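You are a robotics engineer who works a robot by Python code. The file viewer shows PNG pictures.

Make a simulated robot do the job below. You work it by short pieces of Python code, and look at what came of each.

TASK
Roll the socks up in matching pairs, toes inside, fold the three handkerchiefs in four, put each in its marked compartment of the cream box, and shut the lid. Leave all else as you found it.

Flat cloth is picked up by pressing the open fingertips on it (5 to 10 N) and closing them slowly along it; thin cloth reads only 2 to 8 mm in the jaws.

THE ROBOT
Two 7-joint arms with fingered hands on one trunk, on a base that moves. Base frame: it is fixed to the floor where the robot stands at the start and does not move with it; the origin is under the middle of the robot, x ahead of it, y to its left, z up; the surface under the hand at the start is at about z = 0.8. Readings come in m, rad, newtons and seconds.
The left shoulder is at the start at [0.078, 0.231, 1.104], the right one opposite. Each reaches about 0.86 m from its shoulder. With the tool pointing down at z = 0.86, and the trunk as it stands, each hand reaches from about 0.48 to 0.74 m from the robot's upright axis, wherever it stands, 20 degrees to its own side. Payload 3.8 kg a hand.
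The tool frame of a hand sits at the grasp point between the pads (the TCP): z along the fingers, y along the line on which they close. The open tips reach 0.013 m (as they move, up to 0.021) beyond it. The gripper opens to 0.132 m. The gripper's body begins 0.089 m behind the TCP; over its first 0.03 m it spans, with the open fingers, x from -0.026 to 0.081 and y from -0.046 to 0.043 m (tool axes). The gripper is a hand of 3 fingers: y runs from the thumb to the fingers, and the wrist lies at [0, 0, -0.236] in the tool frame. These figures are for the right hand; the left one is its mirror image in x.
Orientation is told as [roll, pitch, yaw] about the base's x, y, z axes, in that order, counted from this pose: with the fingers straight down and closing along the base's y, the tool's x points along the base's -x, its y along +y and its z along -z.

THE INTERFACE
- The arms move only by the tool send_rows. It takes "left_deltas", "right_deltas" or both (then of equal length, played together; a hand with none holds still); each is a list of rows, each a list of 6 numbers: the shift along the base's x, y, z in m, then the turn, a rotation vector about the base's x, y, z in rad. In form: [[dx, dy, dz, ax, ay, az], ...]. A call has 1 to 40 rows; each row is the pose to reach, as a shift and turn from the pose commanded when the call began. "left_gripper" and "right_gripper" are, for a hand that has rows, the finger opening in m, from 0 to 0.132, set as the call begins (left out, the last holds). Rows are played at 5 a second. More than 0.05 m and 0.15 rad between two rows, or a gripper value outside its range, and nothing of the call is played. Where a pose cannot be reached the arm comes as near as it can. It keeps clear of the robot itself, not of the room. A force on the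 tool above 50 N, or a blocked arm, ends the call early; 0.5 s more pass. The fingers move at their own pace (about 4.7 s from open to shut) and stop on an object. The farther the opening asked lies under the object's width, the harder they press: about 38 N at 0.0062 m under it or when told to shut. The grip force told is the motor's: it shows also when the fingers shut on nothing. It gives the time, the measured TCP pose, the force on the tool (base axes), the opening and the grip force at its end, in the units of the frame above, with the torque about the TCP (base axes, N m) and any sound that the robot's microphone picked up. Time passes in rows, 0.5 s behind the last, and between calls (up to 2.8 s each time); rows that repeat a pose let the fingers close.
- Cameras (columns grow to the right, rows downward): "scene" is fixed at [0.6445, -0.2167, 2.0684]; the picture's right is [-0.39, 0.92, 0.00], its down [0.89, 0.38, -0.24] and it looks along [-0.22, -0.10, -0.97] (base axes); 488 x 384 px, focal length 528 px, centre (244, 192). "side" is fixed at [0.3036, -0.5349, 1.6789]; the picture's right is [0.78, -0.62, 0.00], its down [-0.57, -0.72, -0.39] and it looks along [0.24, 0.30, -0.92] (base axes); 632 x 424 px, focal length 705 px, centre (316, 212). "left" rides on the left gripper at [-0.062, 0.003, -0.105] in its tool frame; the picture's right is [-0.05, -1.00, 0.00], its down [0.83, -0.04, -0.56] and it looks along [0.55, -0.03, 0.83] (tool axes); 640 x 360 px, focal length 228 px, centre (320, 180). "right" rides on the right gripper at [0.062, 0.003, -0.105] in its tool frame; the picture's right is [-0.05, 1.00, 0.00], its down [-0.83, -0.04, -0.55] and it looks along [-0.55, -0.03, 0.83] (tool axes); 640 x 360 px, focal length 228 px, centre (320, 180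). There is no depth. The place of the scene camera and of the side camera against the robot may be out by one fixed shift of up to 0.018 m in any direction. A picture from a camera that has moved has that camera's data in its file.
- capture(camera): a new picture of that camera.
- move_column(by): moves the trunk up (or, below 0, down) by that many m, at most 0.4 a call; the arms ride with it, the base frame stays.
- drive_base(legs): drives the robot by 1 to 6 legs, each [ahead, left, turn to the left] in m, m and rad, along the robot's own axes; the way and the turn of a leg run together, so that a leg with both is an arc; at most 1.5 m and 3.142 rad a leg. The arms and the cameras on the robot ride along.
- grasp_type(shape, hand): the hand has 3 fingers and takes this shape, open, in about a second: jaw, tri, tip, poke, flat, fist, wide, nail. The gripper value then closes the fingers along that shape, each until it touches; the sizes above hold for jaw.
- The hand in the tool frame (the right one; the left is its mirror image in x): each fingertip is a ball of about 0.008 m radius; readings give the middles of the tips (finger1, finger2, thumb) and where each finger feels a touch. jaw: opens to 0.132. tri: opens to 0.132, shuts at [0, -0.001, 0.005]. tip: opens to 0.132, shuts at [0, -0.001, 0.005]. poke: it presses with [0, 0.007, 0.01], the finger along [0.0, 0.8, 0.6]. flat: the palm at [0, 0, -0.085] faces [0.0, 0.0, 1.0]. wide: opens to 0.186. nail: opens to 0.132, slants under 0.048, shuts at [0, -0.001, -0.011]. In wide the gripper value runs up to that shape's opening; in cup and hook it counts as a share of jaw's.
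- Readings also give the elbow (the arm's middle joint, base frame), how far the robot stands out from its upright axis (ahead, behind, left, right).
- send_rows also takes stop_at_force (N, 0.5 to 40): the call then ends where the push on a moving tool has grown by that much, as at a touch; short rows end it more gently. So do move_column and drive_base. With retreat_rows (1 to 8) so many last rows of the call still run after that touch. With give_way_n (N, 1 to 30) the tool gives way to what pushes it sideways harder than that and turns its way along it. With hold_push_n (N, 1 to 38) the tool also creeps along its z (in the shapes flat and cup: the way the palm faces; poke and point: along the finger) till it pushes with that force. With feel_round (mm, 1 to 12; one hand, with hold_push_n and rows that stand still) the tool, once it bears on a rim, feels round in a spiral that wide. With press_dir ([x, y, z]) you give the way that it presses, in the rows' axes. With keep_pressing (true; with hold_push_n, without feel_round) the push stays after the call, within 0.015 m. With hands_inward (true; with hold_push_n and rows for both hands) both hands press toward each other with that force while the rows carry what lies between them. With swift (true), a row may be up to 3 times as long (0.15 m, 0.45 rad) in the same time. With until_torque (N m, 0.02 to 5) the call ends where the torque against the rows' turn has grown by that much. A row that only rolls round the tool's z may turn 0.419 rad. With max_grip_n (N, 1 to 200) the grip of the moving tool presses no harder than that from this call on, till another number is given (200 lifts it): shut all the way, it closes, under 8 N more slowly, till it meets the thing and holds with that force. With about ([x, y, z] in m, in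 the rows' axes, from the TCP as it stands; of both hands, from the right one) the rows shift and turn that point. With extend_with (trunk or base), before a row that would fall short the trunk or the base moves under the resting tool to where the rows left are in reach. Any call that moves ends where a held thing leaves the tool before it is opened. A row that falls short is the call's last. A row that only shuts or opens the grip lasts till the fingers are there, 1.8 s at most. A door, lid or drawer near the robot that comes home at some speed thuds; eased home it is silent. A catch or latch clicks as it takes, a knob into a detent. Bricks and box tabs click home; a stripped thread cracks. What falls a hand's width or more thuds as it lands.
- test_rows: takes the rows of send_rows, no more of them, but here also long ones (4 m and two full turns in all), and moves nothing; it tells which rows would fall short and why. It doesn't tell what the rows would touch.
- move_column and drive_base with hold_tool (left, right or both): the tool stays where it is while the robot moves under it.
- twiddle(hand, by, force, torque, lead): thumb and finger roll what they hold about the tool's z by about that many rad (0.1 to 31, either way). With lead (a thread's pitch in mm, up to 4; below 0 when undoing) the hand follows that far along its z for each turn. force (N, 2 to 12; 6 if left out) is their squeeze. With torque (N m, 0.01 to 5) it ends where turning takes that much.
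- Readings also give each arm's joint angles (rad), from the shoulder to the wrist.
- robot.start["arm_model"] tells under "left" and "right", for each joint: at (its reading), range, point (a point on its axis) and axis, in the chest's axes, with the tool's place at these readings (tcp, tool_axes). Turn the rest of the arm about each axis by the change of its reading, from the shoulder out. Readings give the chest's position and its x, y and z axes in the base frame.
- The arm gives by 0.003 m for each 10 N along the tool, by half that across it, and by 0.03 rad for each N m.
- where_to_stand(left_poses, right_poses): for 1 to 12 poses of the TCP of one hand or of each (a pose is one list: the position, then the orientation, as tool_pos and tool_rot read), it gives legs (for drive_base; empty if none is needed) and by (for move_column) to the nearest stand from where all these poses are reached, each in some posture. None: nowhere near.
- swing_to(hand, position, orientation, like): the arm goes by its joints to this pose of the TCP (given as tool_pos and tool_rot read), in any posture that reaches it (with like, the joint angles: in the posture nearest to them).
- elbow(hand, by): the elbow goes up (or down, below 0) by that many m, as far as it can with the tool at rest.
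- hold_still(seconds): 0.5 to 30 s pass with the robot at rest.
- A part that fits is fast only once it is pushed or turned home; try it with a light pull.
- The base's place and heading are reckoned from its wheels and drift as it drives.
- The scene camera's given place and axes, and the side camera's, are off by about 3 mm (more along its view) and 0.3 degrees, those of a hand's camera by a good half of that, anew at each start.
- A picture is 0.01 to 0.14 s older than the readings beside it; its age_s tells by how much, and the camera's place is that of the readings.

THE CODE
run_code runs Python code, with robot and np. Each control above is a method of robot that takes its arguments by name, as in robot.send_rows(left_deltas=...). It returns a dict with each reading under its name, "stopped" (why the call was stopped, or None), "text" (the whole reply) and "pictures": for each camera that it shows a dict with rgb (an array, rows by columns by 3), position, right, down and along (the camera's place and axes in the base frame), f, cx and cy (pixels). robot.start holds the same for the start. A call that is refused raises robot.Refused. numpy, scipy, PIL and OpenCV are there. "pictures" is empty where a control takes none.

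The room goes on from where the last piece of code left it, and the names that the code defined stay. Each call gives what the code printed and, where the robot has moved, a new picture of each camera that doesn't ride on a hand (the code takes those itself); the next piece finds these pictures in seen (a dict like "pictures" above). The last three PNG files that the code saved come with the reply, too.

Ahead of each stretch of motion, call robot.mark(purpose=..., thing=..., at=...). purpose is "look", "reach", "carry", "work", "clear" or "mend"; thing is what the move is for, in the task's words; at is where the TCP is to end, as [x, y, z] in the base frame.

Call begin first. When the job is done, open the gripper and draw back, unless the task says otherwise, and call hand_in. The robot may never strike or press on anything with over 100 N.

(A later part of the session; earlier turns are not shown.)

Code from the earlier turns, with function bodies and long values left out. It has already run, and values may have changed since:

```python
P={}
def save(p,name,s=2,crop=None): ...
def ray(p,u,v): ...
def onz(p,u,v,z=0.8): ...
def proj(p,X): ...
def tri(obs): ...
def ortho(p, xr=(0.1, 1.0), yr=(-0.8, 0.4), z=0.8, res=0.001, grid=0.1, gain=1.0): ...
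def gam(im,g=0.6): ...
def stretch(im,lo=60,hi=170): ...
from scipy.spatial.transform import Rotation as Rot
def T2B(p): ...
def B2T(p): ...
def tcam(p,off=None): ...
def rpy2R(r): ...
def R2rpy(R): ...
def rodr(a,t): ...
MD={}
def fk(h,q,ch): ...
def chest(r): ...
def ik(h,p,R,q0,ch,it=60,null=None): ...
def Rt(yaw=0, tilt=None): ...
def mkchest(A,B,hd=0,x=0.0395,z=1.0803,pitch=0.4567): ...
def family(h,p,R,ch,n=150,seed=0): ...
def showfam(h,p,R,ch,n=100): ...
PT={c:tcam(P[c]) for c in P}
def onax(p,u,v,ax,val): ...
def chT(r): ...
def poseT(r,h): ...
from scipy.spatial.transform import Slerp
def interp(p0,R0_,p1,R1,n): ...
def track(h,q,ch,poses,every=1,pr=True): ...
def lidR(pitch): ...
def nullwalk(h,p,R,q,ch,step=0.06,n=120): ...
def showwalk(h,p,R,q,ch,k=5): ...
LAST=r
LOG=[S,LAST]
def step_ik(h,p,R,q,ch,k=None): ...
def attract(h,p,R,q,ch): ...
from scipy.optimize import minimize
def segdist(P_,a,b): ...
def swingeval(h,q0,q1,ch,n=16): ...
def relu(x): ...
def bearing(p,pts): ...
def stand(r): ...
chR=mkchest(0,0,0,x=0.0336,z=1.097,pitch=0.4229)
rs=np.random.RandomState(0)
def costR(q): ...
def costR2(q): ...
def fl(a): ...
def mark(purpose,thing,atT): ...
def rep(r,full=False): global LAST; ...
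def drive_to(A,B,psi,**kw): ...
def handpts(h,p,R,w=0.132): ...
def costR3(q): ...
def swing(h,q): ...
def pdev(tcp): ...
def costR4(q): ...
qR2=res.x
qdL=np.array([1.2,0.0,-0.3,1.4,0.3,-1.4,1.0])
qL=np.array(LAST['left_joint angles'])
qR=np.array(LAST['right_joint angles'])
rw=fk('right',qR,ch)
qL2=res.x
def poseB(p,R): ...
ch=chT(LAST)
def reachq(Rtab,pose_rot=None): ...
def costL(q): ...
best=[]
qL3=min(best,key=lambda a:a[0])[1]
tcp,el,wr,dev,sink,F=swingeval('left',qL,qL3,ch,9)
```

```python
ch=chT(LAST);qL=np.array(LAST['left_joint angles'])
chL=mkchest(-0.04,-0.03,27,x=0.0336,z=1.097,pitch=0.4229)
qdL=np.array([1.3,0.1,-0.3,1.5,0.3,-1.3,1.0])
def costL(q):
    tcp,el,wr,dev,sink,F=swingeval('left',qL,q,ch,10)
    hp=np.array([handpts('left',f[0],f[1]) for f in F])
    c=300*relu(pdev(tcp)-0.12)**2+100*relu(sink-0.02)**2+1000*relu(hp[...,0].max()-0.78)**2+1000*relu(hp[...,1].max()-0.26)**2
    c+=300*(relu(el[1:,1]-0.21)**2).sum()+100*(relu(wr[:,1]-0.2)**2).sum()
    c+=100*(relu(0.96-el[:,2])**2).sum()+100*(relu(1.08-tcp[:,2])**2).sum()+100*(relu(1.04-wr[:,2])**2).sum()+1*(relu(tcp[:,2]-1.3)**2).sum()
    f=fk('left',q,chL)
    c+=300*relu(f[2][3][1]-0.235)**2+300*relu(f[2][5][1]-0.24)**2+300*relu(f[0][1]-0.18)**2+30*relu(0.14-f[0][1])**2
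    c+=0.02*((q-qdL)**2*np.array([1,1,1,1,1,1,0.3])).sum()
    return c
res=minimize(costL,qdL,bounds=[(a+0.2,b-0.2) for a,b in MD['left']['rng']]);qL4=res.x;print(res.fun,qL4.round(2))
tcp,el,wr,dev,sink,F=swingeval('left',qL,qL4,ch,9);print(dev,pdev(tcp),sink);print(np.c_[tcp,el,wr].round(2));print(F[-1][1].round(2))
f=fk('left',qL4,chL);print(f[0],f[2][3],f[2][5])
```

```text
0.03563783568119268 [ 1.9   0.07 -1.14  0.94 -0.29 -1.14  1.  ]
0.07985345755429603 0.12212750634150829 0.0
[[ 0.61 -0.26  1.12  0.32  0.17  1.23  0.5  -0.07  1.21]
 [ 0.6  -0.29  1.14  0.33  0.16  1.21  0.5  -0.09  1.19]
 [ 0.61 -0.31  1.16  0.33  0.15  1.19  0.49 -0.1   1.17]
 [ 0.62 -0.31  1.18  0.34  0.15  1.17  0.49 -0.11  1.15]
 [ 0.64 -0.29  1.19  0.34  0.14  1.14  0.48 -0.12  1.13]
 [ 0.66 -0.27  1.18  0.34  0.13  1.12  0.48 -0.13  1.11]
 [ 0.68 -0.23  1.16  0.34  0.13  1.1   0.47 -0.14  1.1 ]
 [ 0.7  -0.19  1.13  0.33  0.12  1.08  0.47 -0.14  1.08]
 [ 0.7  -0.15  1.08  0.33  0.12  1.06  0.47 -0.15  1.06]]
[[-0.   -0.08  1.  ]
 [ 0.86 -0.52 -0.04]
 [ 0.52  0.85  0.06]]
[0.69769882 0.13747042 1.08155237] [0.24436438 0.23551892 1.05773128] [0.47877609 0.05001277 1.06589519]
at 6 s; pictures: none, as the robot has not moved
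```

```python
chL=mkchest(-0.04,-0.02,20,x=0.0336,z=1.097,pitch=0.4229)
qdL=np.array([1.3,0.0,-0.2,1.5,0.2,-1.3,1.0])
def costL(q):
    tcp,el,wr,dev,sink,F=swingeval('left',qL,q,ch,10)
    hp=np.array([handpts('left',f[0],f[1]) for f in F])
    c=300*relu(dev-0.16)**2+300*relu(pdev(tcp)-0.19)**2+100*relu(sink-0.02)**2+1000*relu(hp[...,0].max()-0.78)**2+1000*relu(hp[...,1].max()-0.26)**2
    c+=300*(relu(el[1:,1]-0.21)**2).sum()+100*(relu(wr[:,1]-0.2)**2).sum()
    c+=100*(relu(0.95-el[:,2])**2).sum()+100*(relu(1.05-tcp[:,2])**2).sum()+100*(relu(1.04-wr[:,2])**2).sum()+1*(relu(tcp[:,2]-1.3)**2).sum()
    f=fk('left',q,chL)
    c+=300*relu(f[2][3][1]-0.24)**2+300*relu(f[2][5][1]-0.24)**2+300*relu(f[0][1]-0.18)**2+30*relu(0.12-f[0][1])**2+100*relu(0.12-f[2][5][1])**2
    c+=0.02*((q-qdL)**2*np.array([1,1,1,1,1,1,0.3])).sum()
    return c
res=minimize(costL,qdL,bounds=[(a+0.2,b-0.2) for a,b in MD['left']['rng']]);qL4=res.x;print(res.fun,qL4.round(2))
tcp,el,wr,dev,sink,F=swingeval('left',qL,qL4,ch,9);print(dev,pdev(tcp),sink);print(np.c_[tcp,el,wr].round(2));print(F[-1][1].round(2))
f=fk('left',qL4,chL);print(f[0],f[2][3],f[2][5])
```

```text
0.007635930576026231 [ 1.55  0.06 -0.37  1.24 -0.05 -0.98  1.  ]
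0.11220211399208024 0.19097306838218683 0.0
[[ 0.61 -0.26  1.12  0.32  0.17  1.23  0.5  -0.07  1.21]
 [ 0.58 -0.31  1.14  0.33  0.16  1.2   0.48 -0.09  1.18]
 [ 0.56 -0.33  1.17  0.34  0.16  1.17  0.47 -0.11  1.17]
 [ 0.57 -0.32  1.2   0.34  0.16  1.13  0.46 -0.12  1.16]
 [ 0.6  -0.3   1.22  0.34  0.15  1.1   0.46 -0.12  1.15]
 [ 0.63 -0.25  1.21  0.34  0.15  1.06  0.46 -0.11  1.15]
 [ 0.67 -0.2   1.18  0.33  0.15  1.03  0.47 -0.09  1.14]
 [ 0.7  -0.15  1.12  0.32  0.16  1.    0.48 -0.06  1.13]
 [ 0.72 -0.1   1.05  0.31  0.16  0.96  0.5  -0.03  1.11]]
[[ 0.17  0.35  0.92]
 [ 0.88  0.36 -0.3 ]
 [-0.44  0.86 -0.25]]
[0.70869527 0.11627367 1.05152016] [0.24774835 0.24099126 0.965615  ] [0.47976919 0.11939407 1.10986622]
at 6 s; pictures: none, as the robot has not moved
```

```python
mark('reach','socks',fk('left',qL4,chT(LAST))[0])
try: swing('left',qL4)
except robot.Refused as e: print('refused',e)
```

```text
t 8.3 stand [-0.04  -0.007  3.034] stopped: None
  L p [ 0.7165 -0.0965  1.0496] z [ 0.92 -0.3  -0.25] y [0.35 0.36 0.86] w 0.1319 gf 0.0 F [ 0.2 -0.2  1.1] el [0.349 0.229 1.067] q [ 1.84  0.42 -1.06  1.26  0.26 -0.92  1.63]
  R p [ 0.2719 -0.3181  1.1287] z [ 0.01  0.   -1.  ] y [-0.06  1.    0.  ] w 0.1319 gf 0.1 F [-0.2  0.1  0. ] el [ 0.023 -0.48   1.311] q [ 1.02  2.4  -0.07  2.09 -0.65  1.66  2.15]
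   > stops so far: 1
at 8 s; pictures: scene, side
```

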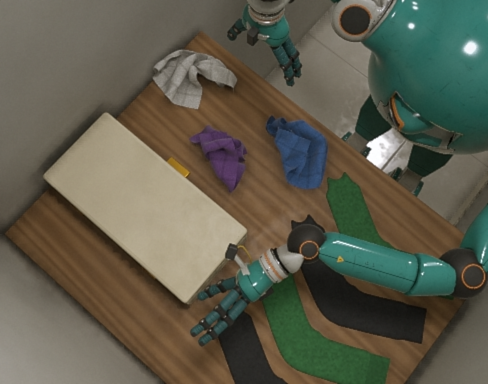

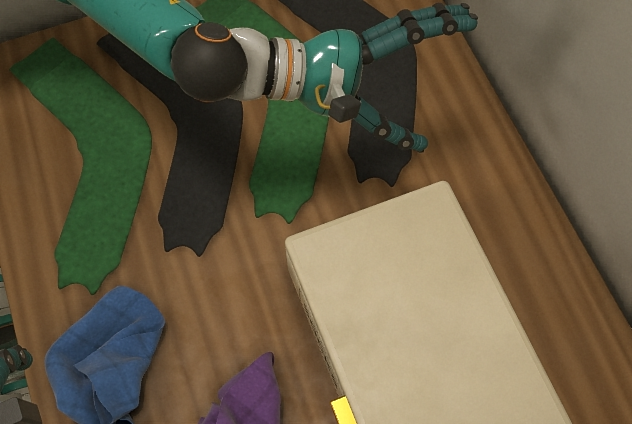

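```python
r=robot.elbow(hand='left',by=-0.10);rep(r)
```

```text
t 9.8 stand [-0.04  -0.007  3.034] stopped: None
  L p [ 0.7165 -0.0958  1.0497] z [ 0.92 -0.29 -0.25] y [0.35 0.36 0.86] w 0.1319 gf 0.0 F [ 0.6 -0.6  0.8] el [0.318 0.169 0.972] q [ 1.57  0.1  -0.44  1.24 -0.02 -0.98  1.07]
  R p [ 0.2719 -0.3181  1.1288] z [ 0.01  0.   -1.  ] y [-0.06  1.    0.  ] w 0.1319 gf 0.0 F [-0.1 -0.   0. ] el [ 0.023 -0.48   1.31 ] q [ 1.02  2.4  -0.07  2.09 -0.65  1.66  2.15]
   > stops so far: 1
at 10 s; pictures: scene, side
```

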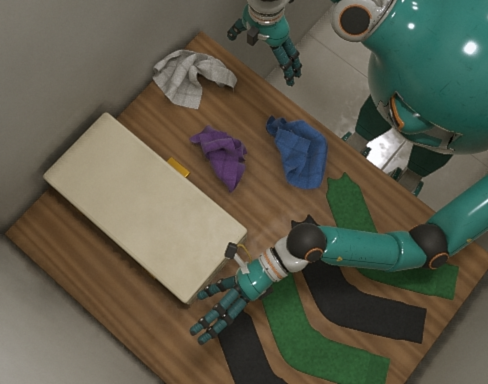

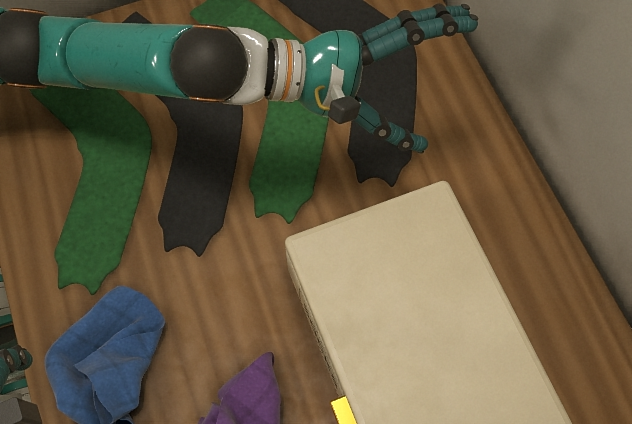

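```python
q00=np.array([2.83,0.62,-1.95,1.54,-0.69,1.31,-0.4]);q01=np.array([2.43,0.37,-1.76,1.04,-0.84,0.25,0.3]);q02=np.array([1.84,0.42,-1.06,1.26,0.26,-0.92,1.63])
def orient_dev(F):
    Rs=Rot.from_matrix([f[1] for f in F]);sl=Slerp([0,1],Rs[[0,-1]])(np.linspace(0,1,len(F)))
    return (Rs*sl.inv()).magnitude().max(),(Rs[0]*Rs[-1].inv()).magnitude(),np.arccos(F[0][1][:,2]@F[-1][1][:,2])
for n,h,a,b in [('acc1','left',q00,q01),('ref.8','left',q00,q00+0.8*(qL2-q00)),('refL3','left',q00,qL3),('like4','left',q01,qL4),('acc2','left',q01,q02),('refR2','right',qR,qR2)]:
    tcp,el,wr,dev,sink,F=swingeval(h,a,b,ch,21)
    hp=np.array([handpts(h,f[0],f[1]) for f in F])
    print(n,'dev %.3f pdev %.3f wrdev %.3f'%(dev,pdev(tcp),pdev(wr)),'or',np.round(orient_dev(F),2),'maxdq',np.abs(b-a).max().round(2),'min el z',el[:,2].min().round(2),'hand min z',hp[...,2].min().round(2),'max A',hp[...,0].max().round(2),'zz',np.round([f[1][2,2] for f in F[::5]],2))
```

```text
acc1 dev 0.034 pdev 0.040 wrdev 0.010 or [0.09 1.46 1.18] maxdq 1.06 min el z 1.23 hand min z 1.01 max A 0.66 zz [-1.   -0.95 -0.82 -0.63 -0.38]
ref.8 dev 0.092 pdev 0.110 wrdev 0.030 or [0.18 2.32 1.79] maxdq 1.69 min el z 1.14 hand min z 1.01 max A 0.76 zz [-1.   -0.89 -0.58 -0.18  0.23]
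refL3 dev 0.151 pdev 0.159 wrdev 0.018 or [0.31 2.89 2.19] maxdq 2.51 min el z 1.16 hand min z 0.99 max A 0.68 zz [-1.   -0.83 -0.39  0.16  0.59]
like4 dev 0.111 pdev 0.191 wrdev 0.080 or [3.11 2.89 0.72] maxdq 1.39 min el z 0.96 hand min z 0.97 max A 0.76 zz [-0.38  0.03  0.29  0.17 -0.25]
acc2 dev 0.074 pdev 0.109 wrdev 0.021 or [3.11 2.88 0.72] maxdq 1.33 min el z 1.07 hand min z 0.98 max A 0.76 zz [-0.38 -0.07  0.11  0.05 -0.25]
refR2 dev 0.085 pdev 0.150 wrdev 0.140 or [0.94 2.42 2.36] maxdq 2.48 min el z 1.03 hand min z 1.11 max A 0.78 zz [-1.   -0.61  0.11  0.59  0.72]
at 10 s; pictures: none, as the robot has not moved
```

```python
chL=mkchest(-0.04,-0.02,19,x=0.0336,z=1.097,pitch=0.4229)
qL=np.array(LAST['left_joint angles']);fL=fk('left',qL,chL);print(fL[0],fL[2][3],fL[2][5])
qd=np.array([1.2,0.3,-0.2,1.6,0,-1.2,0.2])
def stagecost(a,b,n=8):
    tcp,el,wr,dev,sink,F=swingeval('right',a,b,chL,n)
    hp=np.array([handpts('right',f[0],f[1]) for f in F]);zz=np.array([f[1][2,2] for f in F])
    c=300*relu(dev-0.065)**2+300*relu(pdev(tcp)-0.11)**2+100*relu(sink-0.02)**2+1000*relu(hp[...,0].max()-0.79)**2+10*(relu(zz-0.03)**2).sum()
    c+=100*(relu(tcp[:,1]+0.12)**2).sum()+100*(relu(-0.42-tcp[:,1])**2).sum()+100*(relu(1.04-tcp[:,2])**2).sum()
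    c+=300*(relu(-0.485-el[:,1])**2).sum()+100*(relu(1.06-wr[:,2])**2).sum()+100*(relu(0.97-el[:,2])**2).sum()+100*(relu(wr[:,1]+0.1)**2).sum()
    c+=relu(np.abs(b-a)-1.5)@relu(np.abs(b-a)-1.5)
    return c
def cost2(x):
    a,b=x[:7],x[7:]
    p,R,pts,_=fk('right',b,chR)
    return stagecost(qR,a)+stagecost(a,b)+0.02*((b-qd)**2).sum()+0.003*(((a-(qR+b)/2))**2).sum()+100*relu(-0.35-pts[3][1])**2+30*relu(-0.33-p[1])**2+10*relu(0.25-abs(a[5]))**2+10*relu(a[1]-1.5)**2
best=[]
for k in range(4):
    x0=np.r_[(qR+qd)/2,qd]+0.3*rs.randn(14)*(k>0)
    res=minimize(cost2,x0,bounds=[(a+0.2,b-0.2) for a,b in MD['right']['rng']]*2,options=dict(maxiter=80));best.append((res.fun,res.x));print(round(res.fun,3),res.x.round(2))
x=min(best,key=lambda a:a[0])[1];qa,qb=x[:7],x[7:]
for a,b in [(qR,qa),(qa,qb)]:
    tcp,el,wr,dev,sink,F=swingeval('right',a,b,chL,7);print(dev,pdev(tcp),sink);print(np.c_[tcp,el,wr,[f[1][2,2] for f in F]].round(3))
print(F[-1][1].round(2),fk('right',qb,chR)[0],fk('right',qb,chR)[2][3])
```

```text
[0.71083182 0.10422397 1.05118314] [0.25480612 0.24814016 0.97257271] [0.48207388 0.11061614 1.10992067]
0.935 [ 0.98  1.59 -0.63  1.63 -0.16  0.24  1.97  1.21  0.8  -0.22  1.81  0.05
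 -1.53  0.9 ]
0.978 [ 1.01  1.57 -0.64  1.6  -0.16  0.24  1.76  1.18  0.83 -0.28  1.81  0.02
 -1.48  1.02]
1.143 [ 1.22  1.59 -0.93  1.74 -0.33 -0.21  2.22  1.3   0.85 -0.27  1.75  0.16
 -1.6   1.03]
0.935 [ 0.99  1.59 -0.63  1.63 -0.16  0.24  2.    1.21  0.8  -0.22  1.81  0.05
 -1.54  0.88]
0.08972306762618062 0.09151244633616394 0.0
[[ 0.345 -0.232  1.129  0.15  -0.457  1.31   0.342 -0.234  1.366 -1.   ]
 [ 0.388 -0.179  1.122  0.184 -0.472  1.282  0.39  -0.264  1.342 -0.932]
 [ 0.44  -0.137  1.126  0.215 -0.483  1.25   0.437 -0.29   1.306 -0.761]
 [ 0.503 -0.111  1.13   0.244 -0.488  1.215  0.48  -0.309  1.258 -0.541]
 [ 0.574 -0.105  1.121  0.27  -0.488  1.177  0.516 -0.32   1.2   -0.335]
 [ 0.647 -0.114  1.089  0.293 -0.484  1.138  0.545 -0.323  1.135 -0.195]
 [ 0.71  -0.135  1.029  0.311 -0.474  1.097  0.564 -0.317  1.065 -0.151]]
0.0691437559242508 0.08630696307064564 0.0
[[ 0.71  -0.135  1.029  0.311 -0.474  1.097  0.564 -0.317  1.065 -0.151]
 [ 0.744 -0.115  1.066  0.331 -0.455  1.066  0.565 -0.27   1.065  0.006]
 [ 0.767 -0.11   1.094  0.348 -0.432  1.037  0.562 -0.226  1.071  0.096]
 [ 0.779 -0.113  1.106  0.363 -0.404  1.012  0.555 -0.185  1.082  0.099]
 [ 0.778 -0.117  1.1    0.376 -0.371  0.989  0.544 -0.149  1.097  0.014]
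 [ 0.765 -0.117  1.08   0.385 -0.336  0.97   0.531 -0.118  1.114 -0.144]
 [ 0.737 -0.109  1.051  0.391 -0.297  0.954  0.516 -0.092  1.133 -0.348]]
[[ 0.11  0.34  0.93]
 [ 0.99 -0.11 -0.07]
 [ 0.08  0.93 -0.35]] [ 0.70564844 -0.33707653  1.05054176] [ 0.31729719 -0.40250032  0.95426866]
at 10 s; pictures: none, as the robot has not moved
```

```python
mark('reach','lid of the cream box',[0.345,-0.232,1.129])
drive_to(-0.04,-0.02,19)
chL=chT(LAST);qR=np.array(LAST['right_joint angles'])
def stagecost(a,b,n=8):
    tcp,el,wr,dev,sink,F=swingeval('right',a,b,chL,n)
    hp=np.array([handpts('right',f[0],f[1]) for f in F]);zz=np.array([f[1][2,2] for f in F])
    c=1000*relu(dev-0.07)**2+1000*relu(pdev(tcp)-0.11)**2+300*relu(sink-0.03)**2+1000*relu(hp[...,0].max()-0.81)**2+30*(relu(zz-0.08)**2).sum()
    c+=100*(relu(tcp[:,1]+0.13)**2).sum()+100*(relu(-0.44-tcp[:,1])**2).sum()+100*(relu(1.02-tcp[:,2])**2).sum()
    c+=100*(relu(1.04-wr[:,2])**2).sum()+100*(relu(0.96-el[:,2])**2).sum()+100*(relu(wr[:,1]+0.1)**2).sum()
    return c
def cost2(x):
    a,b=x[:7],x[7:]
    return stagecost(qR,a)+stagecost(a,b)+0.01*((b-qd)**2).sum()+0.003*(((a-(qR+b)/2))**2).sum()+10*relu(b[5]+0.4)**2+10*relu(a[1]-1.6)**2
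best=[]
for k in range(5):
    x0=np.r_[(qR+qd)/2,qd]+0.4*rs.randn(14)*(k>0)
    res=minimize(cost2,x0,bounds=[(a+0.2,b-0.2) for a,b in MD['right']['rng']]*2,options=dict(maxiter=100));best.append((res.fun,res.x));print(round(res.fun,3),res.x.round(2))
x=min(best,key=lambda a:a[0])[1];qa,qb=x[:7],x[7:]
for a,b in [(qR,qa),(qa,qb)]:
    tcp,el,wr,dev,sink,F=swingeval('right',a,b,chL,7);print(dev,pdev(tcp),sink);print(np.c_[tcp,el,wr,[f[1][2,2] for f in F]].round(3))
print(F[-1][1].round(2),fk('right',qb,chR)[0],fk('right',qb,chR)[2][3])
```

```text
t 11.4 stand [-3.8000e-02 -1.8000e-02  1.9192e+01] stopped: None
  L p [0.7108 0.1043 1.0492] z [ 0.97 -0.03 -0.25] y [0.24 0.44 0.86] w 0.1319 gf 0.0 F [ 0.6 -0.   0.8] el [0.254 0.248 0.972] q [ 1.57  0.1  -0.44  1.24 -0.02 -0.98  1.07]
  R p [ 0.3459 -0.2322  1.1285] z [ 0.01  0.01 -1.  ] y [-0.33  0.94  0.  ] w 0.1319 gf 0.0 F [-0.1  0.2  0. ] el [ 0.152 -0.457  1.31 ] q [ 1.02  2.4  -0.07  2.09 -0.65  1.66  2.15]
   > stops so far: 1
0.009 [ 0.81  1.6  -0.42  1.52 -0.25  0.68  1.33  1.06  1.07 -0.34  1.78  0.16
 -1.05  0.29]
0.009 [ 0.8   1.6  -0.42  1.52 -0.24  0.68  1.11  1.01  1.06 -0.31  1.79  0.11
 -1.01  0.28]
0.008 [ 0.71  1.6  -0.35  1.52 -0.13  0.81  1.12  1.06  0.99 -0.32  1.8   0.05
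 -1.15  0.19]
0.008 [ 0.72  1.6  -0.37  1.5  -0.12  0.83  1.16  1.06  0.99 -0.31  1.8   0.07
 -1.18  0.19]
0.01 [ 0.88  1.6  -0.49  1.52 -0.3   0.59  0.8   0.97  1.09 -0.32  1.89 -0.01
 -1.2   0.12]
0.06896302047597634 0.07279838114960137 0.0
[[ 0.346 -0.232  1.129  0.153 -0.456  1.31   0.344 -0.233  1.365 -1.   ]
 [ 0.378 -0.191  1.119  0.189 -0.469  1.285  0.395 -0.261  1.345 -0.953]
 [ 0.416 -0.159  1.115  0.221 -0.479  1.253  0.444 -0.288  1.311 -0.827]
 [ 0.462 -0.137  1.111  0.247 -0.486  1.217  0.488 -0.315  1.264 -0.65 ]
 [ 0.517 -0.13   1.098  0.268 -0.49   1.177  0.526 -0.34   1.206 -0.457]
 [ 0.576 -0.137  1.069  0.283 -0.492  1.133  0.553 -0.363  1.137 -0.286]
 [ 0.632 -0.157  1.02   0.291 -0.49   1.088  0.568 -0.381  1.06  -0.17 ]]
0.040632779940341375 0.0752764740356253 0.0
[[ 0.632 -0.157  1.02   0.291 -0.49   1.088  0.568 -0.381  1.06  -0.17 ]
 [ 0.685 -0.138  1.039  0.303 -0.479  1.061  0.569 -0.344  1.048 -0.038]
 [ 0.728 -0.13   1.054  0.316 -0.464  1.035  0.568 -0.304  1.042  0.053]
 [ 0.76  -0.13   1.061  0.33  -0.445  1.012  0.564 -0.262  1.041  0.085]
 [ 0.777 -0.133  1.056  0.343 -0.422  0.992  0.557 -0.22   1.045  0.048]
 [ 0.778 -0.134  1.042  0.356 -0.395  0.974  0.546 -0.179  1.054 -0.052]
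 [ 0.763 -0.13   1.02   0.368 -0.365  0.96   0.532 -0.14   1.067 -0.2  ]]
[[-0.17  0.11  0.98]
 [ 0.68  0.73  0.04]
 [-0.72  0.67 -0.2 ]] [ 0.72245039 -0.36692221  1.02132462] [ 0.27152923 -0.45946506  0.96088021]
at 11 s; pictures: scene, side
```

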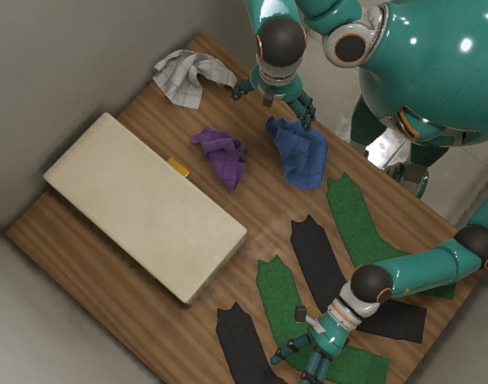

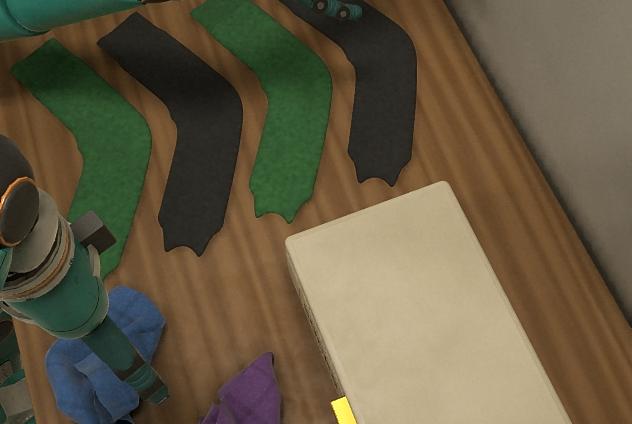

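```python
for a,b in [(qR,qa),(qa,qb)]:
    F=swingeval('right',a,b,chL,9)[-1];print(np.array([handpts('right',f[0],f[1]) for f in F])[...,2].min())
mark('reach','lid of the cream box',fk('right',qb,chT(LAST))[0])
try:
    swing('right',qa)
    if np.abs(np.array(LAST['right_joint angles'])-qa).max()<0.15: swing('right',qb)
except robot.Refused as e: print('refused',e)
```

```text
0.9454164265514897
0.9454164265514897
t 13.6 stand [-3.8000e-02 -1.8000e-02  1.9192e+01] stopped: None
  L p [0.7106 0.1048 1.0489] z [ 0.97 -0.03 -0.25] y [0.24 0.44 0.86] w 0.1319 gf 0.1 F [ 0.4 -0.2  0.8] el [0.254 0.248 0.972] q [ 1.57  0.1  -0.44  1.24 -0.02 -0.98  1.07]
  R p [ 0.632  -0.1574  1.0197] z [ 0.27  0.95 -0.17] y [-0.41  0.27  0.87] w 0.1319 gf 0.1 F [-0.2 -0.5 -0.4] el [ 0.29  -0.49   1.087] q [ 0.7   1.59 -0.35  1.51 -0.13  0.81  1.12]
   > stops so far: 1
t 16.8 stand [-3.8000e-02 -1.8000e-02  1.9192e+01] stopped: None
  L p [0.7105 0.1047 1.0495] z [ 0.97 -0.03 -0.25] y [0.24 0.44 0.86] w 0.1319 gf 0.1 F [ 0.6 -0.3  0.5] el [0.254 0.248 0.972] q [ 1.57  0.11 -0.44  1.24 -0.02 -0.98  1.07]
  R p [ 0.7629 -0.1292  1.0228] z [ 0.98  0.04 -0.2 ] y [0.11 0.74 0.67] w 0.1319 gf 0.1 F [-1.9 -0.  -0.4] el [ 0.376 -0.389  1.021] q [ 1.2   1.19 -0.61  1.8   0.11 -1.14  0.45]
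   > stops so far: 1
at 17 s; pictures: scene, side
```

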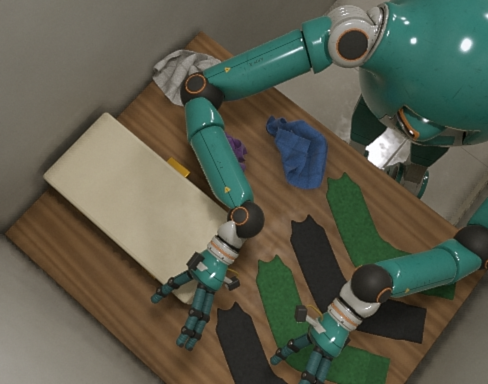

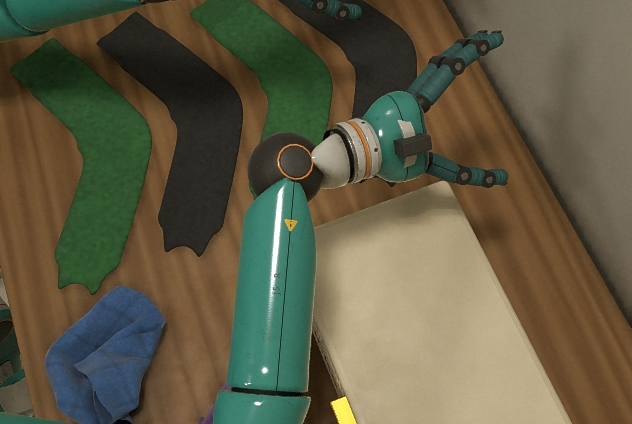

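```python
mark('reach','lid of the cream box',[0.75,-0.31,1.1])
drive_to(-0.005,-0.005,4)
r=robot.move_column(by=0.08);rep(r,True)
```

```text
t 18.2 stand [-0.008 -0.007  3.435] stopped: None
  L p [ 0.7485 -0.0893  1.0501] z [ 0.93 -0.29 -0.25] y [0.34 0.36 0.87] w 0.1319 gf 0.1 F [ 0.7 -0.4  1. ] el [0.348 0.173 0.972] q [ 1.57  0.1  -0.44  1.24 -0.02 -0.98  1.07]
  R p [ 0.7357 -0.3287  1.0233] z [ 0.95 -0.23 -0.2 ] y [0.3  0.68 0.67] w 0.1319 gf 0.1 F [-2.   0.4 -0.3] el [ 0.293 -0.475  1.022] q [ 1.19  1.19 -0.61  1.8   0.11 -1.13  0.45]
   > stops so far: 1
t 19.8 stand [-0.008 -0.007  3.435] stopped: None
  L p [ 0.7503 -0.0903  1.1255] z [ 0.92 -0.29 -0.25] y [0.35 0.36 0.86] w 0.1319 gf 0.1 F [ 0.7 -0.5  1.4] el [0.291 0.122 1.081] q [ 1.38 -0.14 -0.12  0.91 -0.12 -0.75  0.81]
  R p [ 0.7371 -0.3291  1.0991] z [ 0.95 -0.22 -0.2 ] y [0.3  0.68 0.67] w 0.1319 gf 0.1 F [-2.   0.3  0.3] el [ 0.268 -0.415  1.042] q [ 0.91  0.79 -0.36  1.56  0.   -1.02  0.11]
   > t: 19.8
   > left_tool_pos: [0.6916, -0.3045, 1.1255]
   > left_tool_rot: [1.284, -0.45, -2.042]
   > left_wrist_force: [0.5, -0.7, 1.4]
   > left_torque: [0.15, 0.21, 0.05]
   > left_width: 0.1319
   > left_finger_force: 0.1
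   > left_shape: jaw
   > left_fingertips: [[-0.0116, 0.074, 0.0051], [0.012, 0.0736, 0.0045], [-0.0004, -0.0746, 0.0044]]
   > left_joint angles: [1.382, -0.141, -0.115, 0.908, -0.117, -0.752, 0.813]
   > left_elbow: [0.314, 0.032, 1.0809]
   > right_tool_pos: [0.6096, -0.5292, 1.0991]
   > right_tool_rot: [1.281, -0.796, -1.887]
   > right_wrist_force: [-1.8, 0.9, 0.3]
   > right_torque: [-0.02, -0.01, 0.02]
   > right_width: 0.1319
   > right_finger_force: 0.1
   > right_shape: jaw
   > right_fingertips: [[0.0121, 0.0737, 0.0047], [-0.0114, 0.0746, 0.0045], [0.0005, -0.0747, 0.0049]]
   > right_joint angles: [0.913, 0.794, -0.361, 1.559, 0.0, -1.025, 0.108]
   > right_elbow: [0.136, -0.4751, 1.042]
   > trunk travel left (down, up): [-0.476, 0.005]
   > robot x, y, heading: [-0.0094, -0.0048, -0.235]
   > stands out: [0.8, 0.28, 0.32, 0.5]
   > chest position: [-0.0221, -0.0019, 1.1797]
   > chest axes: [[0.962, -0.2297, -0.1478], [0.2322, 0.9727, 0.0001], [0.1437, -0.0344, 0.989]]
   > stops so far: 1
at 20 s; pictures: scene, side
```

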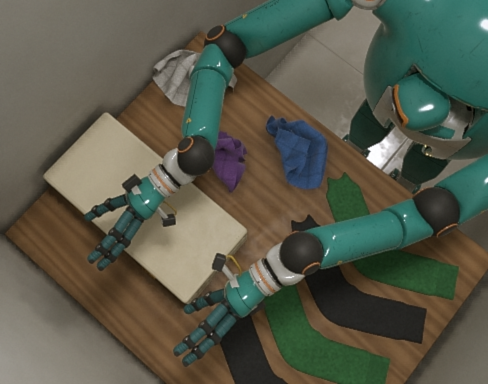

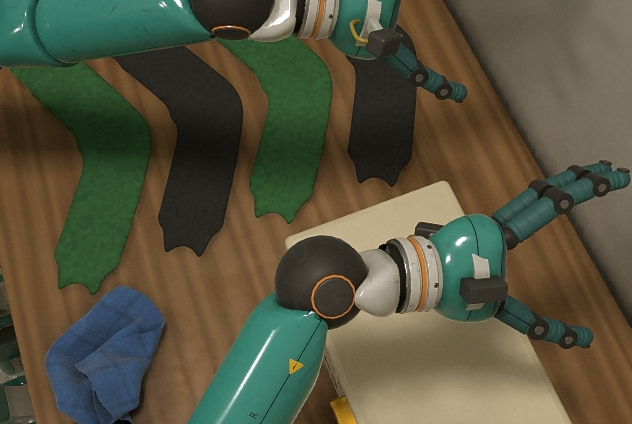

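```python
UP=dict(x=-0.013,z=1.1797,pitch=0.148)
def lerpch(c0,c1,t): return c0[0]*(1-t)+c1[0]*t,Slerp([0,1],Rot.from_matrix([c0[1],c1[1]]))(t).as_matrix()
a,b=LOG[-2],LOG[-1]
for h in ['left','right']:
    q1=np.array(b[h+'_joint angles']);print(h,'actual',q1)
    for k in [0,0.02,0.05,0.1]:
        q=np.array(a[h+'_joint angles']);f0=fk(h,q,chT(a));f1=fk(h,q1,chT(b))
        for i,(p,R) in enumerate(interp(f0[0],f0[1],f1[0],f1[1],12)):
            q,e,pts=step_ik(h,p,R,q,lerpch(chT(a),chT(b),(i+1)/12),k)
        print('  ',k,q.round(2))
def snap(cams=('scene','side','left','right')):
    for c in cams: P[c]=robot.capture(camera=c)['pictures'][c];PT[c]=tcam(P[c])
snap()
save(P['right'],'right.png',2);save(P['left'],'left.png',2)
```

```text
left actual [ 1.382 -0.141 -0.115  0.908 -0.117 -0.752  0.813]
   0 [ 1.43  0.03 -0.48  0.91  0.05 -0.76  1.09]
   0.02 [ 1.4  -0.05 -0.3   0.91 -0.03 -0.76  0.95]
   0.05 [ 1.38 -0.14 -0.11  0.91 -0.12 -0.75  0.81]
   0.1 [ 1.38 -0.22  0.06  0.91 -0.19 -0.74  0.69]
right actual [ 0.913  0.794 -0.361  1.559  0.    -1.025  0.108]
   0 [ 1.08  1.03 -0.76  1.57  0.09 -1.01  0.45]
   0.02 [ 0.98  0.92 -0.54  1.56  0.05 -1.02  0.28]
   0.05 [ 0.9   0.77 -0.33  1.56 -0.01 -1.02  0.07]
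   0.1 [ 0.86  0.6  -0.12  1.56 -0.07 -1.02 -0.14]
at 20 s; pictures: right.png, left.png
```

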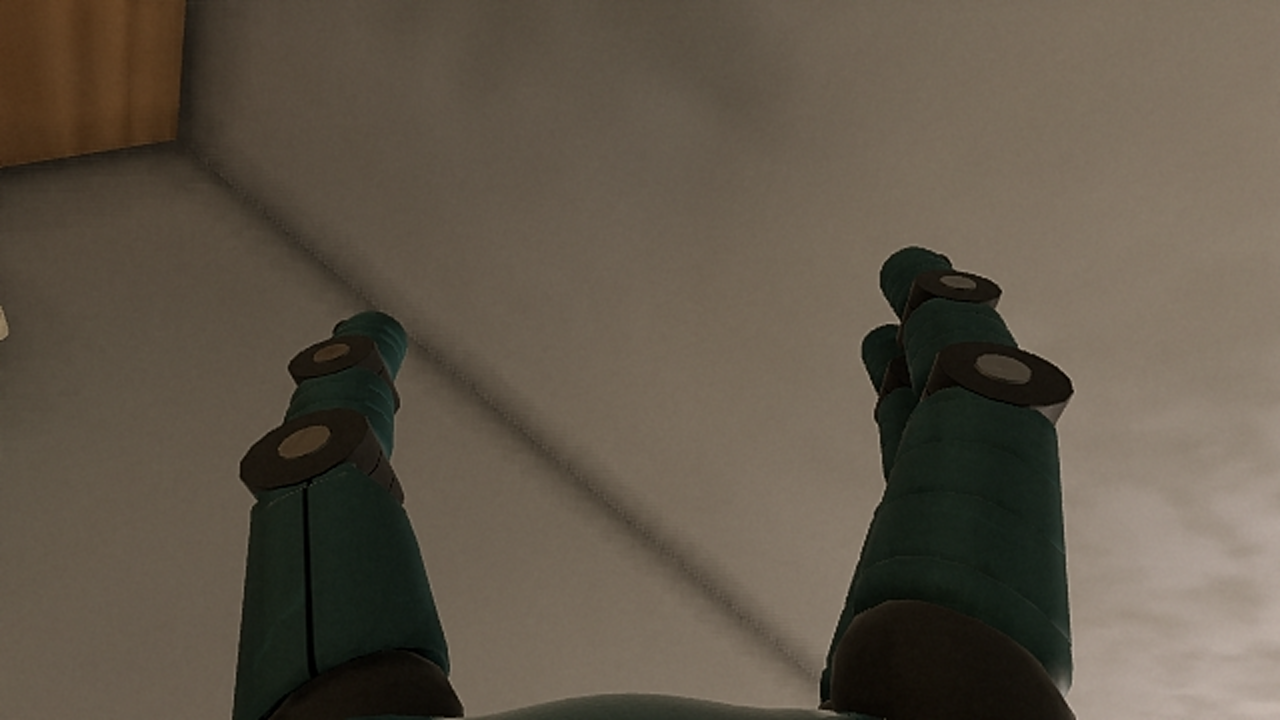

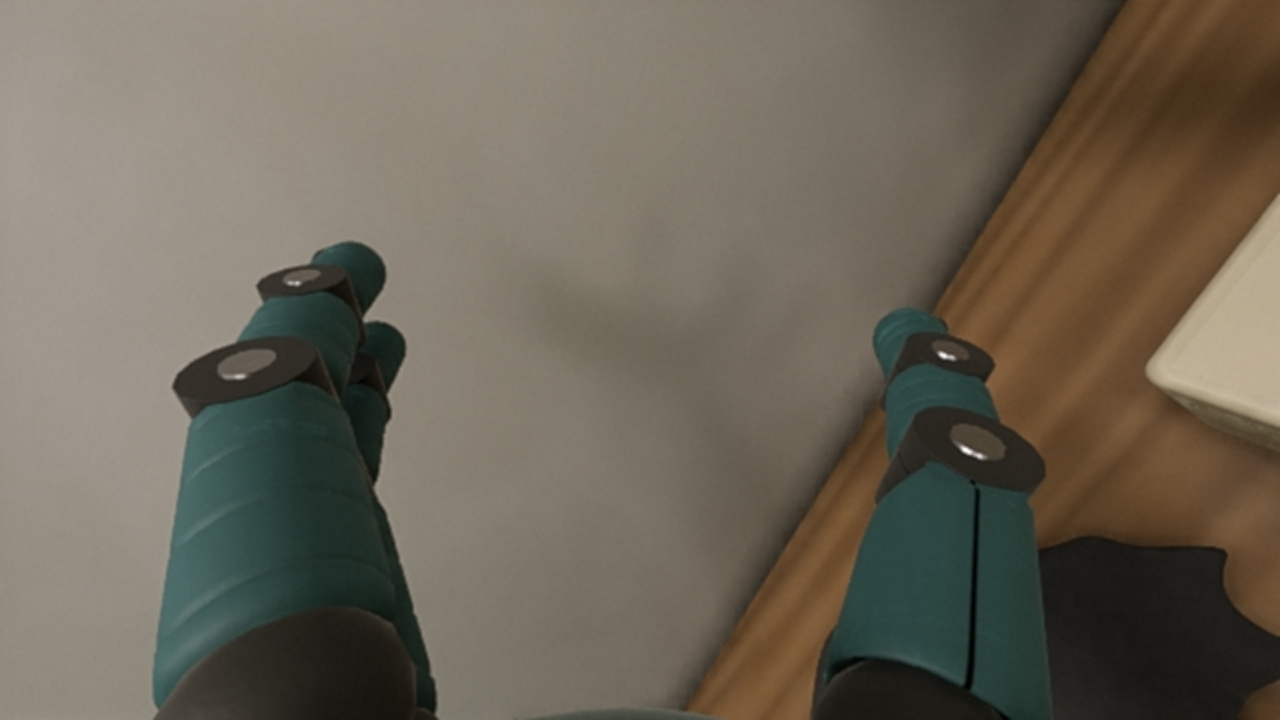

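```python
from scipy.interpolate import PchipInterpolator
from scipy.spatial.transform import RotationSpline
ZT=0.802
BOX=np.array([[0.521,-0.578,0.8],[0.73,-0.143,0.909]])
LIDOPEN=False
def cmdpose(h):
    p,R=poseT(LAST,h)
    r=robot.test_rows(**{h+'_deltas':[[0.]*6]})
    tips=np.array([v for k,v in r.items() if k.startswith(h+' fingertips at')][0]);loc=np.array(LAST[h+'_fingertips'])
    pc=B2T(tips.mean(0))-R@loc.mean(0)
    if np.linalg.norm(pc-p)<0.0008: pc=p
    return pc,R
def mkpath(start,wps,v=0.04,w=0.13,n=None,ease=True):
    # wps: list of (p,R); smooth curve through them
    ps=np.array([start[0]]+[np.asarray(a[0],float) for a in wps]);Rs=[start[1]]
    for a in wps: Rs.append(Rs[-1] if a[1] is None else a[1])
    Rs=Rot.from_matrix(Rs)
    seg=np.maximum(np.linalg.norm(np.diff(ps,axis=0),axis=1)/v,(Rs[1:]*Rs[:-1].inv()).magnitude()/w)+1e-3
    s=np.r_[0,np.cumsum(seg)];f=PchipInterpolator(s,ps);sl=Slerp(s,Rs)
    ss=np.linspace(0,s[-1],400);pp=f(ss);rr=sl(ss)
    c=np.r_[0,np.cumsum(np.maximum(np.linalg.norm(np.diff(pp,axis=0),axis=1)/v,(rr[1:]*rr[:-1].inv()).magnitude()/w)+1e-9)]
    need=int(np.ceil(c[-1]+(1 if ease else 0)));N=max(need,1) if n is None else n
    wt=np.ones(N)
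    if ease and N>2: wt[0]=wt[-1]=0.5
    u=np.clip(np.interp(np.cumsum(wt)/wt.sum()*c[-1],c,ss),0,s[-1])
    return [(f(x),sl(x).as_matrix()) for x in u]
def boxd(p):
    d=np.linalg.norm(np.maximum(0,np.maximum(BOX[0]-p,p-BOX[1])),axis=-1)
    if LIDOPEN:
        d=np.minimum(d,np.linalg.norm(np.maximum(0,np.maximum(LIDB[0]-p,p-LIDB[1])),axis=-1))
    return d
def spheres(h,p,R,pts):
    s=1 if h=='right' else -1
    L=np.array([[0,0,-0.11],[0,0,-0.17],[0.065*s,0,-0.11]]);rad=[0.047,0.042,0.022]
    C=list(p+L@R.T)+[pts[5],(pts[5]+pts[3])/2,pts[3],(pts[3]+pts[1])/2]
    return np.array(C),np.array(rad+[0.055,0.052,0.07,0.06])
def predict(paths,ch=None,q0=None,pr=True,steps=2):
    ch=chT(LAST) if ch is None else ch;ok=True;res={}
    for h,path in paths.items():
        q=np.array(LAST[h+'_joint angles']) if q0 is None else np.array(q0[h]);out=[]
        prev=fk(h,q,ch)[:2]
        for p,R in path:
            for pi,Ri in interp(prev[0],prev[1],p,R,steps): q,e,pts=step_ik(h,pi,Ri,q,ch)
            prev=(p,R);out.append((q,e,pts,spheres(h,p,R,pts)))
        res[h]=out
        C=np.array([o[3][0] for o in out]);rad=out[0][3][1]
        wl=(0.36-C[...,1]-rad).min();wr_=(C[...,1]-rad+0.605).min();wb=(0.9-C[...,0]-rad).min()
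        tb=np.linalg.norm(np.stack([relu(0.175-C[...,0]),relu(C[...,2]-ZT)],-1),axis=-1)-rad
        bx=(boxd(C)-rad).min();emax=max(o[1] for o in out)
        Q=np.array([o[0] for o in out]);lim=np.minimum(Q-MD[h]['rng'][:,0],MD[h]['rng'][:,1]-Q).min(0)
        if pr: print(' pred',h,len(path),'rows; err %.3f wallL %.3f wallR %.3f back %.3f table %.3f box %.3f'%(emax,wl,wr_,wb,tb.min(),bx),'atlim',list(np.where(lim<0.04)[0]+1),'el',out[-1][2][3].round(3),'q',out[-1][0].round(2))
        if emax>0.004 or min(wl,wr_,wb)<0.025 or tb.min()<0.004 or bx<0.005: ok=False
    if len(paths)==2:
        d=min((np.linalg.norm(a[3][0][:,None]-b[3][0][None],axis=-1)-a[3][1][:,None]-b[3][1][None]).min() for a,b in zip(res['left'],res['right']))
        if pr: print(' pred arms apart %.3f'%d)
    return ok,res
def rowsof(start,path):
    return [fl(T2B(p-start[0]))+fl(T2B(Rot.from_matrix(R@start[1].T).as_rotvec())) for p,R in path]
def go(L=None,R=None,gl=None,gr=None,v=0.04,w=0.13,n=None,hold=0,dry=False,force=False,raw=False,ease=True,**kw):
    W={h:x for h,x in [('left',L),('right',R)] if x is not None};st={h:cmdpose(h) for h in W}
    if raw: paths={h:list(W[h]) for h in W}
    else:
        W={h:(W[h] if len(W[h]) else [st[h]]) for h in W}
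        N=max([len(mkpath(st[h],W[h],v,w,None,ease)) for h in W]+[n or 1])
        paths={h:mkpath(st[h],W[h],v,w,N,ease) for h in W}
    for h in paths: paths[h]=paths[h]+[paths[h][-1]]*hold
    ok,res=predict(paths)
    args={h+'_deltas':rowsof(st[h],paths[h]) for h in paths}
    if len(list(paths.values())[0])>40: print('TOO MANY ROWS');return None
    t=robot.test_rows(**args)['text'].split('\n')
    if not t[0].startswith('every row'):
        print(' test:',[x for x in t if 'fingertips at' not in x]);ok=False
    if dry: return res
    if not ok and not force: print('NOT SENT');return None
    if gl is not None: args['left_gripper']=float(gl)
    if gr is not None: args['right_gripper']=float(gr)
    r=robot.send_rows(**args,**kw);rep(r);return r
def lidR(pitch,yaw=0): return Rot.from_euler('z',np.radians(yaw)).as_matrix()@Rt(-90,[0,-(90-pitch),0])
res=go(L=[([0.48,0.06,0.98],Rt(-10,[0,-15,0]))],R=[([0.42,-0.27,1.0],lidR(25))],dry=True)
```

```text
pred left 13 rows; err 0.061 wallL 0.126 wallR 0.471 back 0.217 table 0.102 box 0.209 atlim [np.int64(2), np.int64(6)] el [0.205 0.091 0.974] q [ 0.95 -0.38  0.11  1.65 -0.42 -1.99  1.47]
 pred right 13 rows; err 0.049 wallL 0.543 wallR 0.112 back 0.235 table 0.032 box 0.136 atlim [np.int64(4)] el [ 0.047 -0.423  0.905] q [ 0.1   0.58 -0.    2.49  0.16 -1.28  0.53]
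 pred arms apart 0.133
 test: ['right hand would fall short: row 11, 12, 13 (row 11: joint 4 at its end (1 is at the shoulder); short by 0.016 m and 0.035 rad; the last pose is in reach with the trunk moved by -0.3 m; with extend_with the robot looks for a place from which the rows are in reach)']
at 20 s; pictures: scene, side
```

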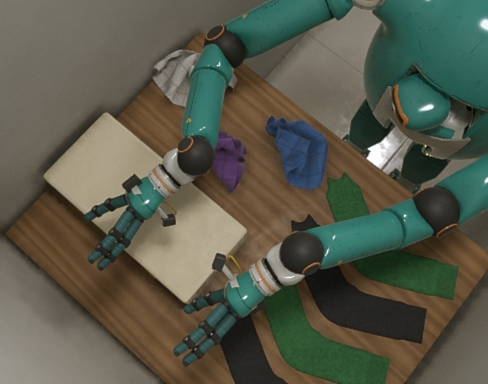

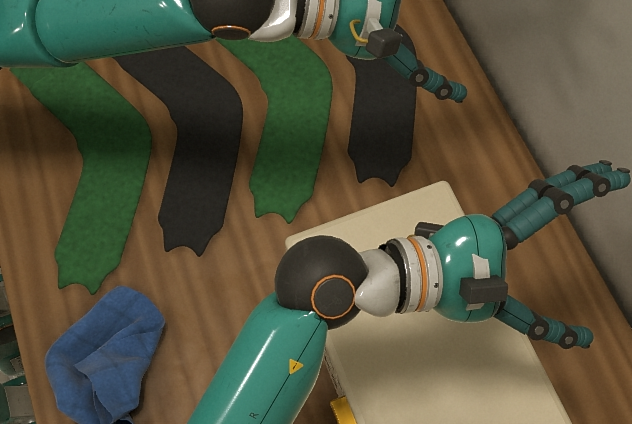

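```python
snap(['scene'])
print([onz(PT['scene'],u,v,0.802).round(3) for u,v in [(395,150),(410,158),(425,162),(380,135)]])
save(gam(P['scene']['rgb']),'a.png',6,crop=(320,60,488,240))
mark('reach','lid of the cream box',[0.79,-0.39,1.1])
drive_to(0.045,-0.09,5.5)
```

```text
[array([ 0.11 , -0.002,  0.802]), array([0.103, 0.04 , 0.802]), array([0.087, 0.075, 0.802]), array([ 0.102, -0.054,  0.802])]
t 21.6 stand [ 0.046 -0.089  5.441] stopped: None
  L p [ 0.8039 -0.1453  1.1287] z [ 0.93 -0.26 -0.25] y [0.33 0.37 0.87] w 0.1319 gf 0.1 F [ 0.1 -0.1  0.7] el [0.339 0.051 1.082] q [ 1.38 -0.14 -0.12  0.92 -0.12 -0.76  0.81]
  R p [ 0.7995 -0.3854  1.1018] z [ 0.96 -0.19 -0.2 ] y [0.27 0.69 0.67] w 0.1319 gf 0.1 F [-1.8  0.3 -0.5] el [ 0.334 -0.488  1.043] q [ 0.92  0.8  -0.36  1.56  0.   -1.03  0.11]
   > stops so far: 1
at 22 s; pictures: scene, side, a.png
```

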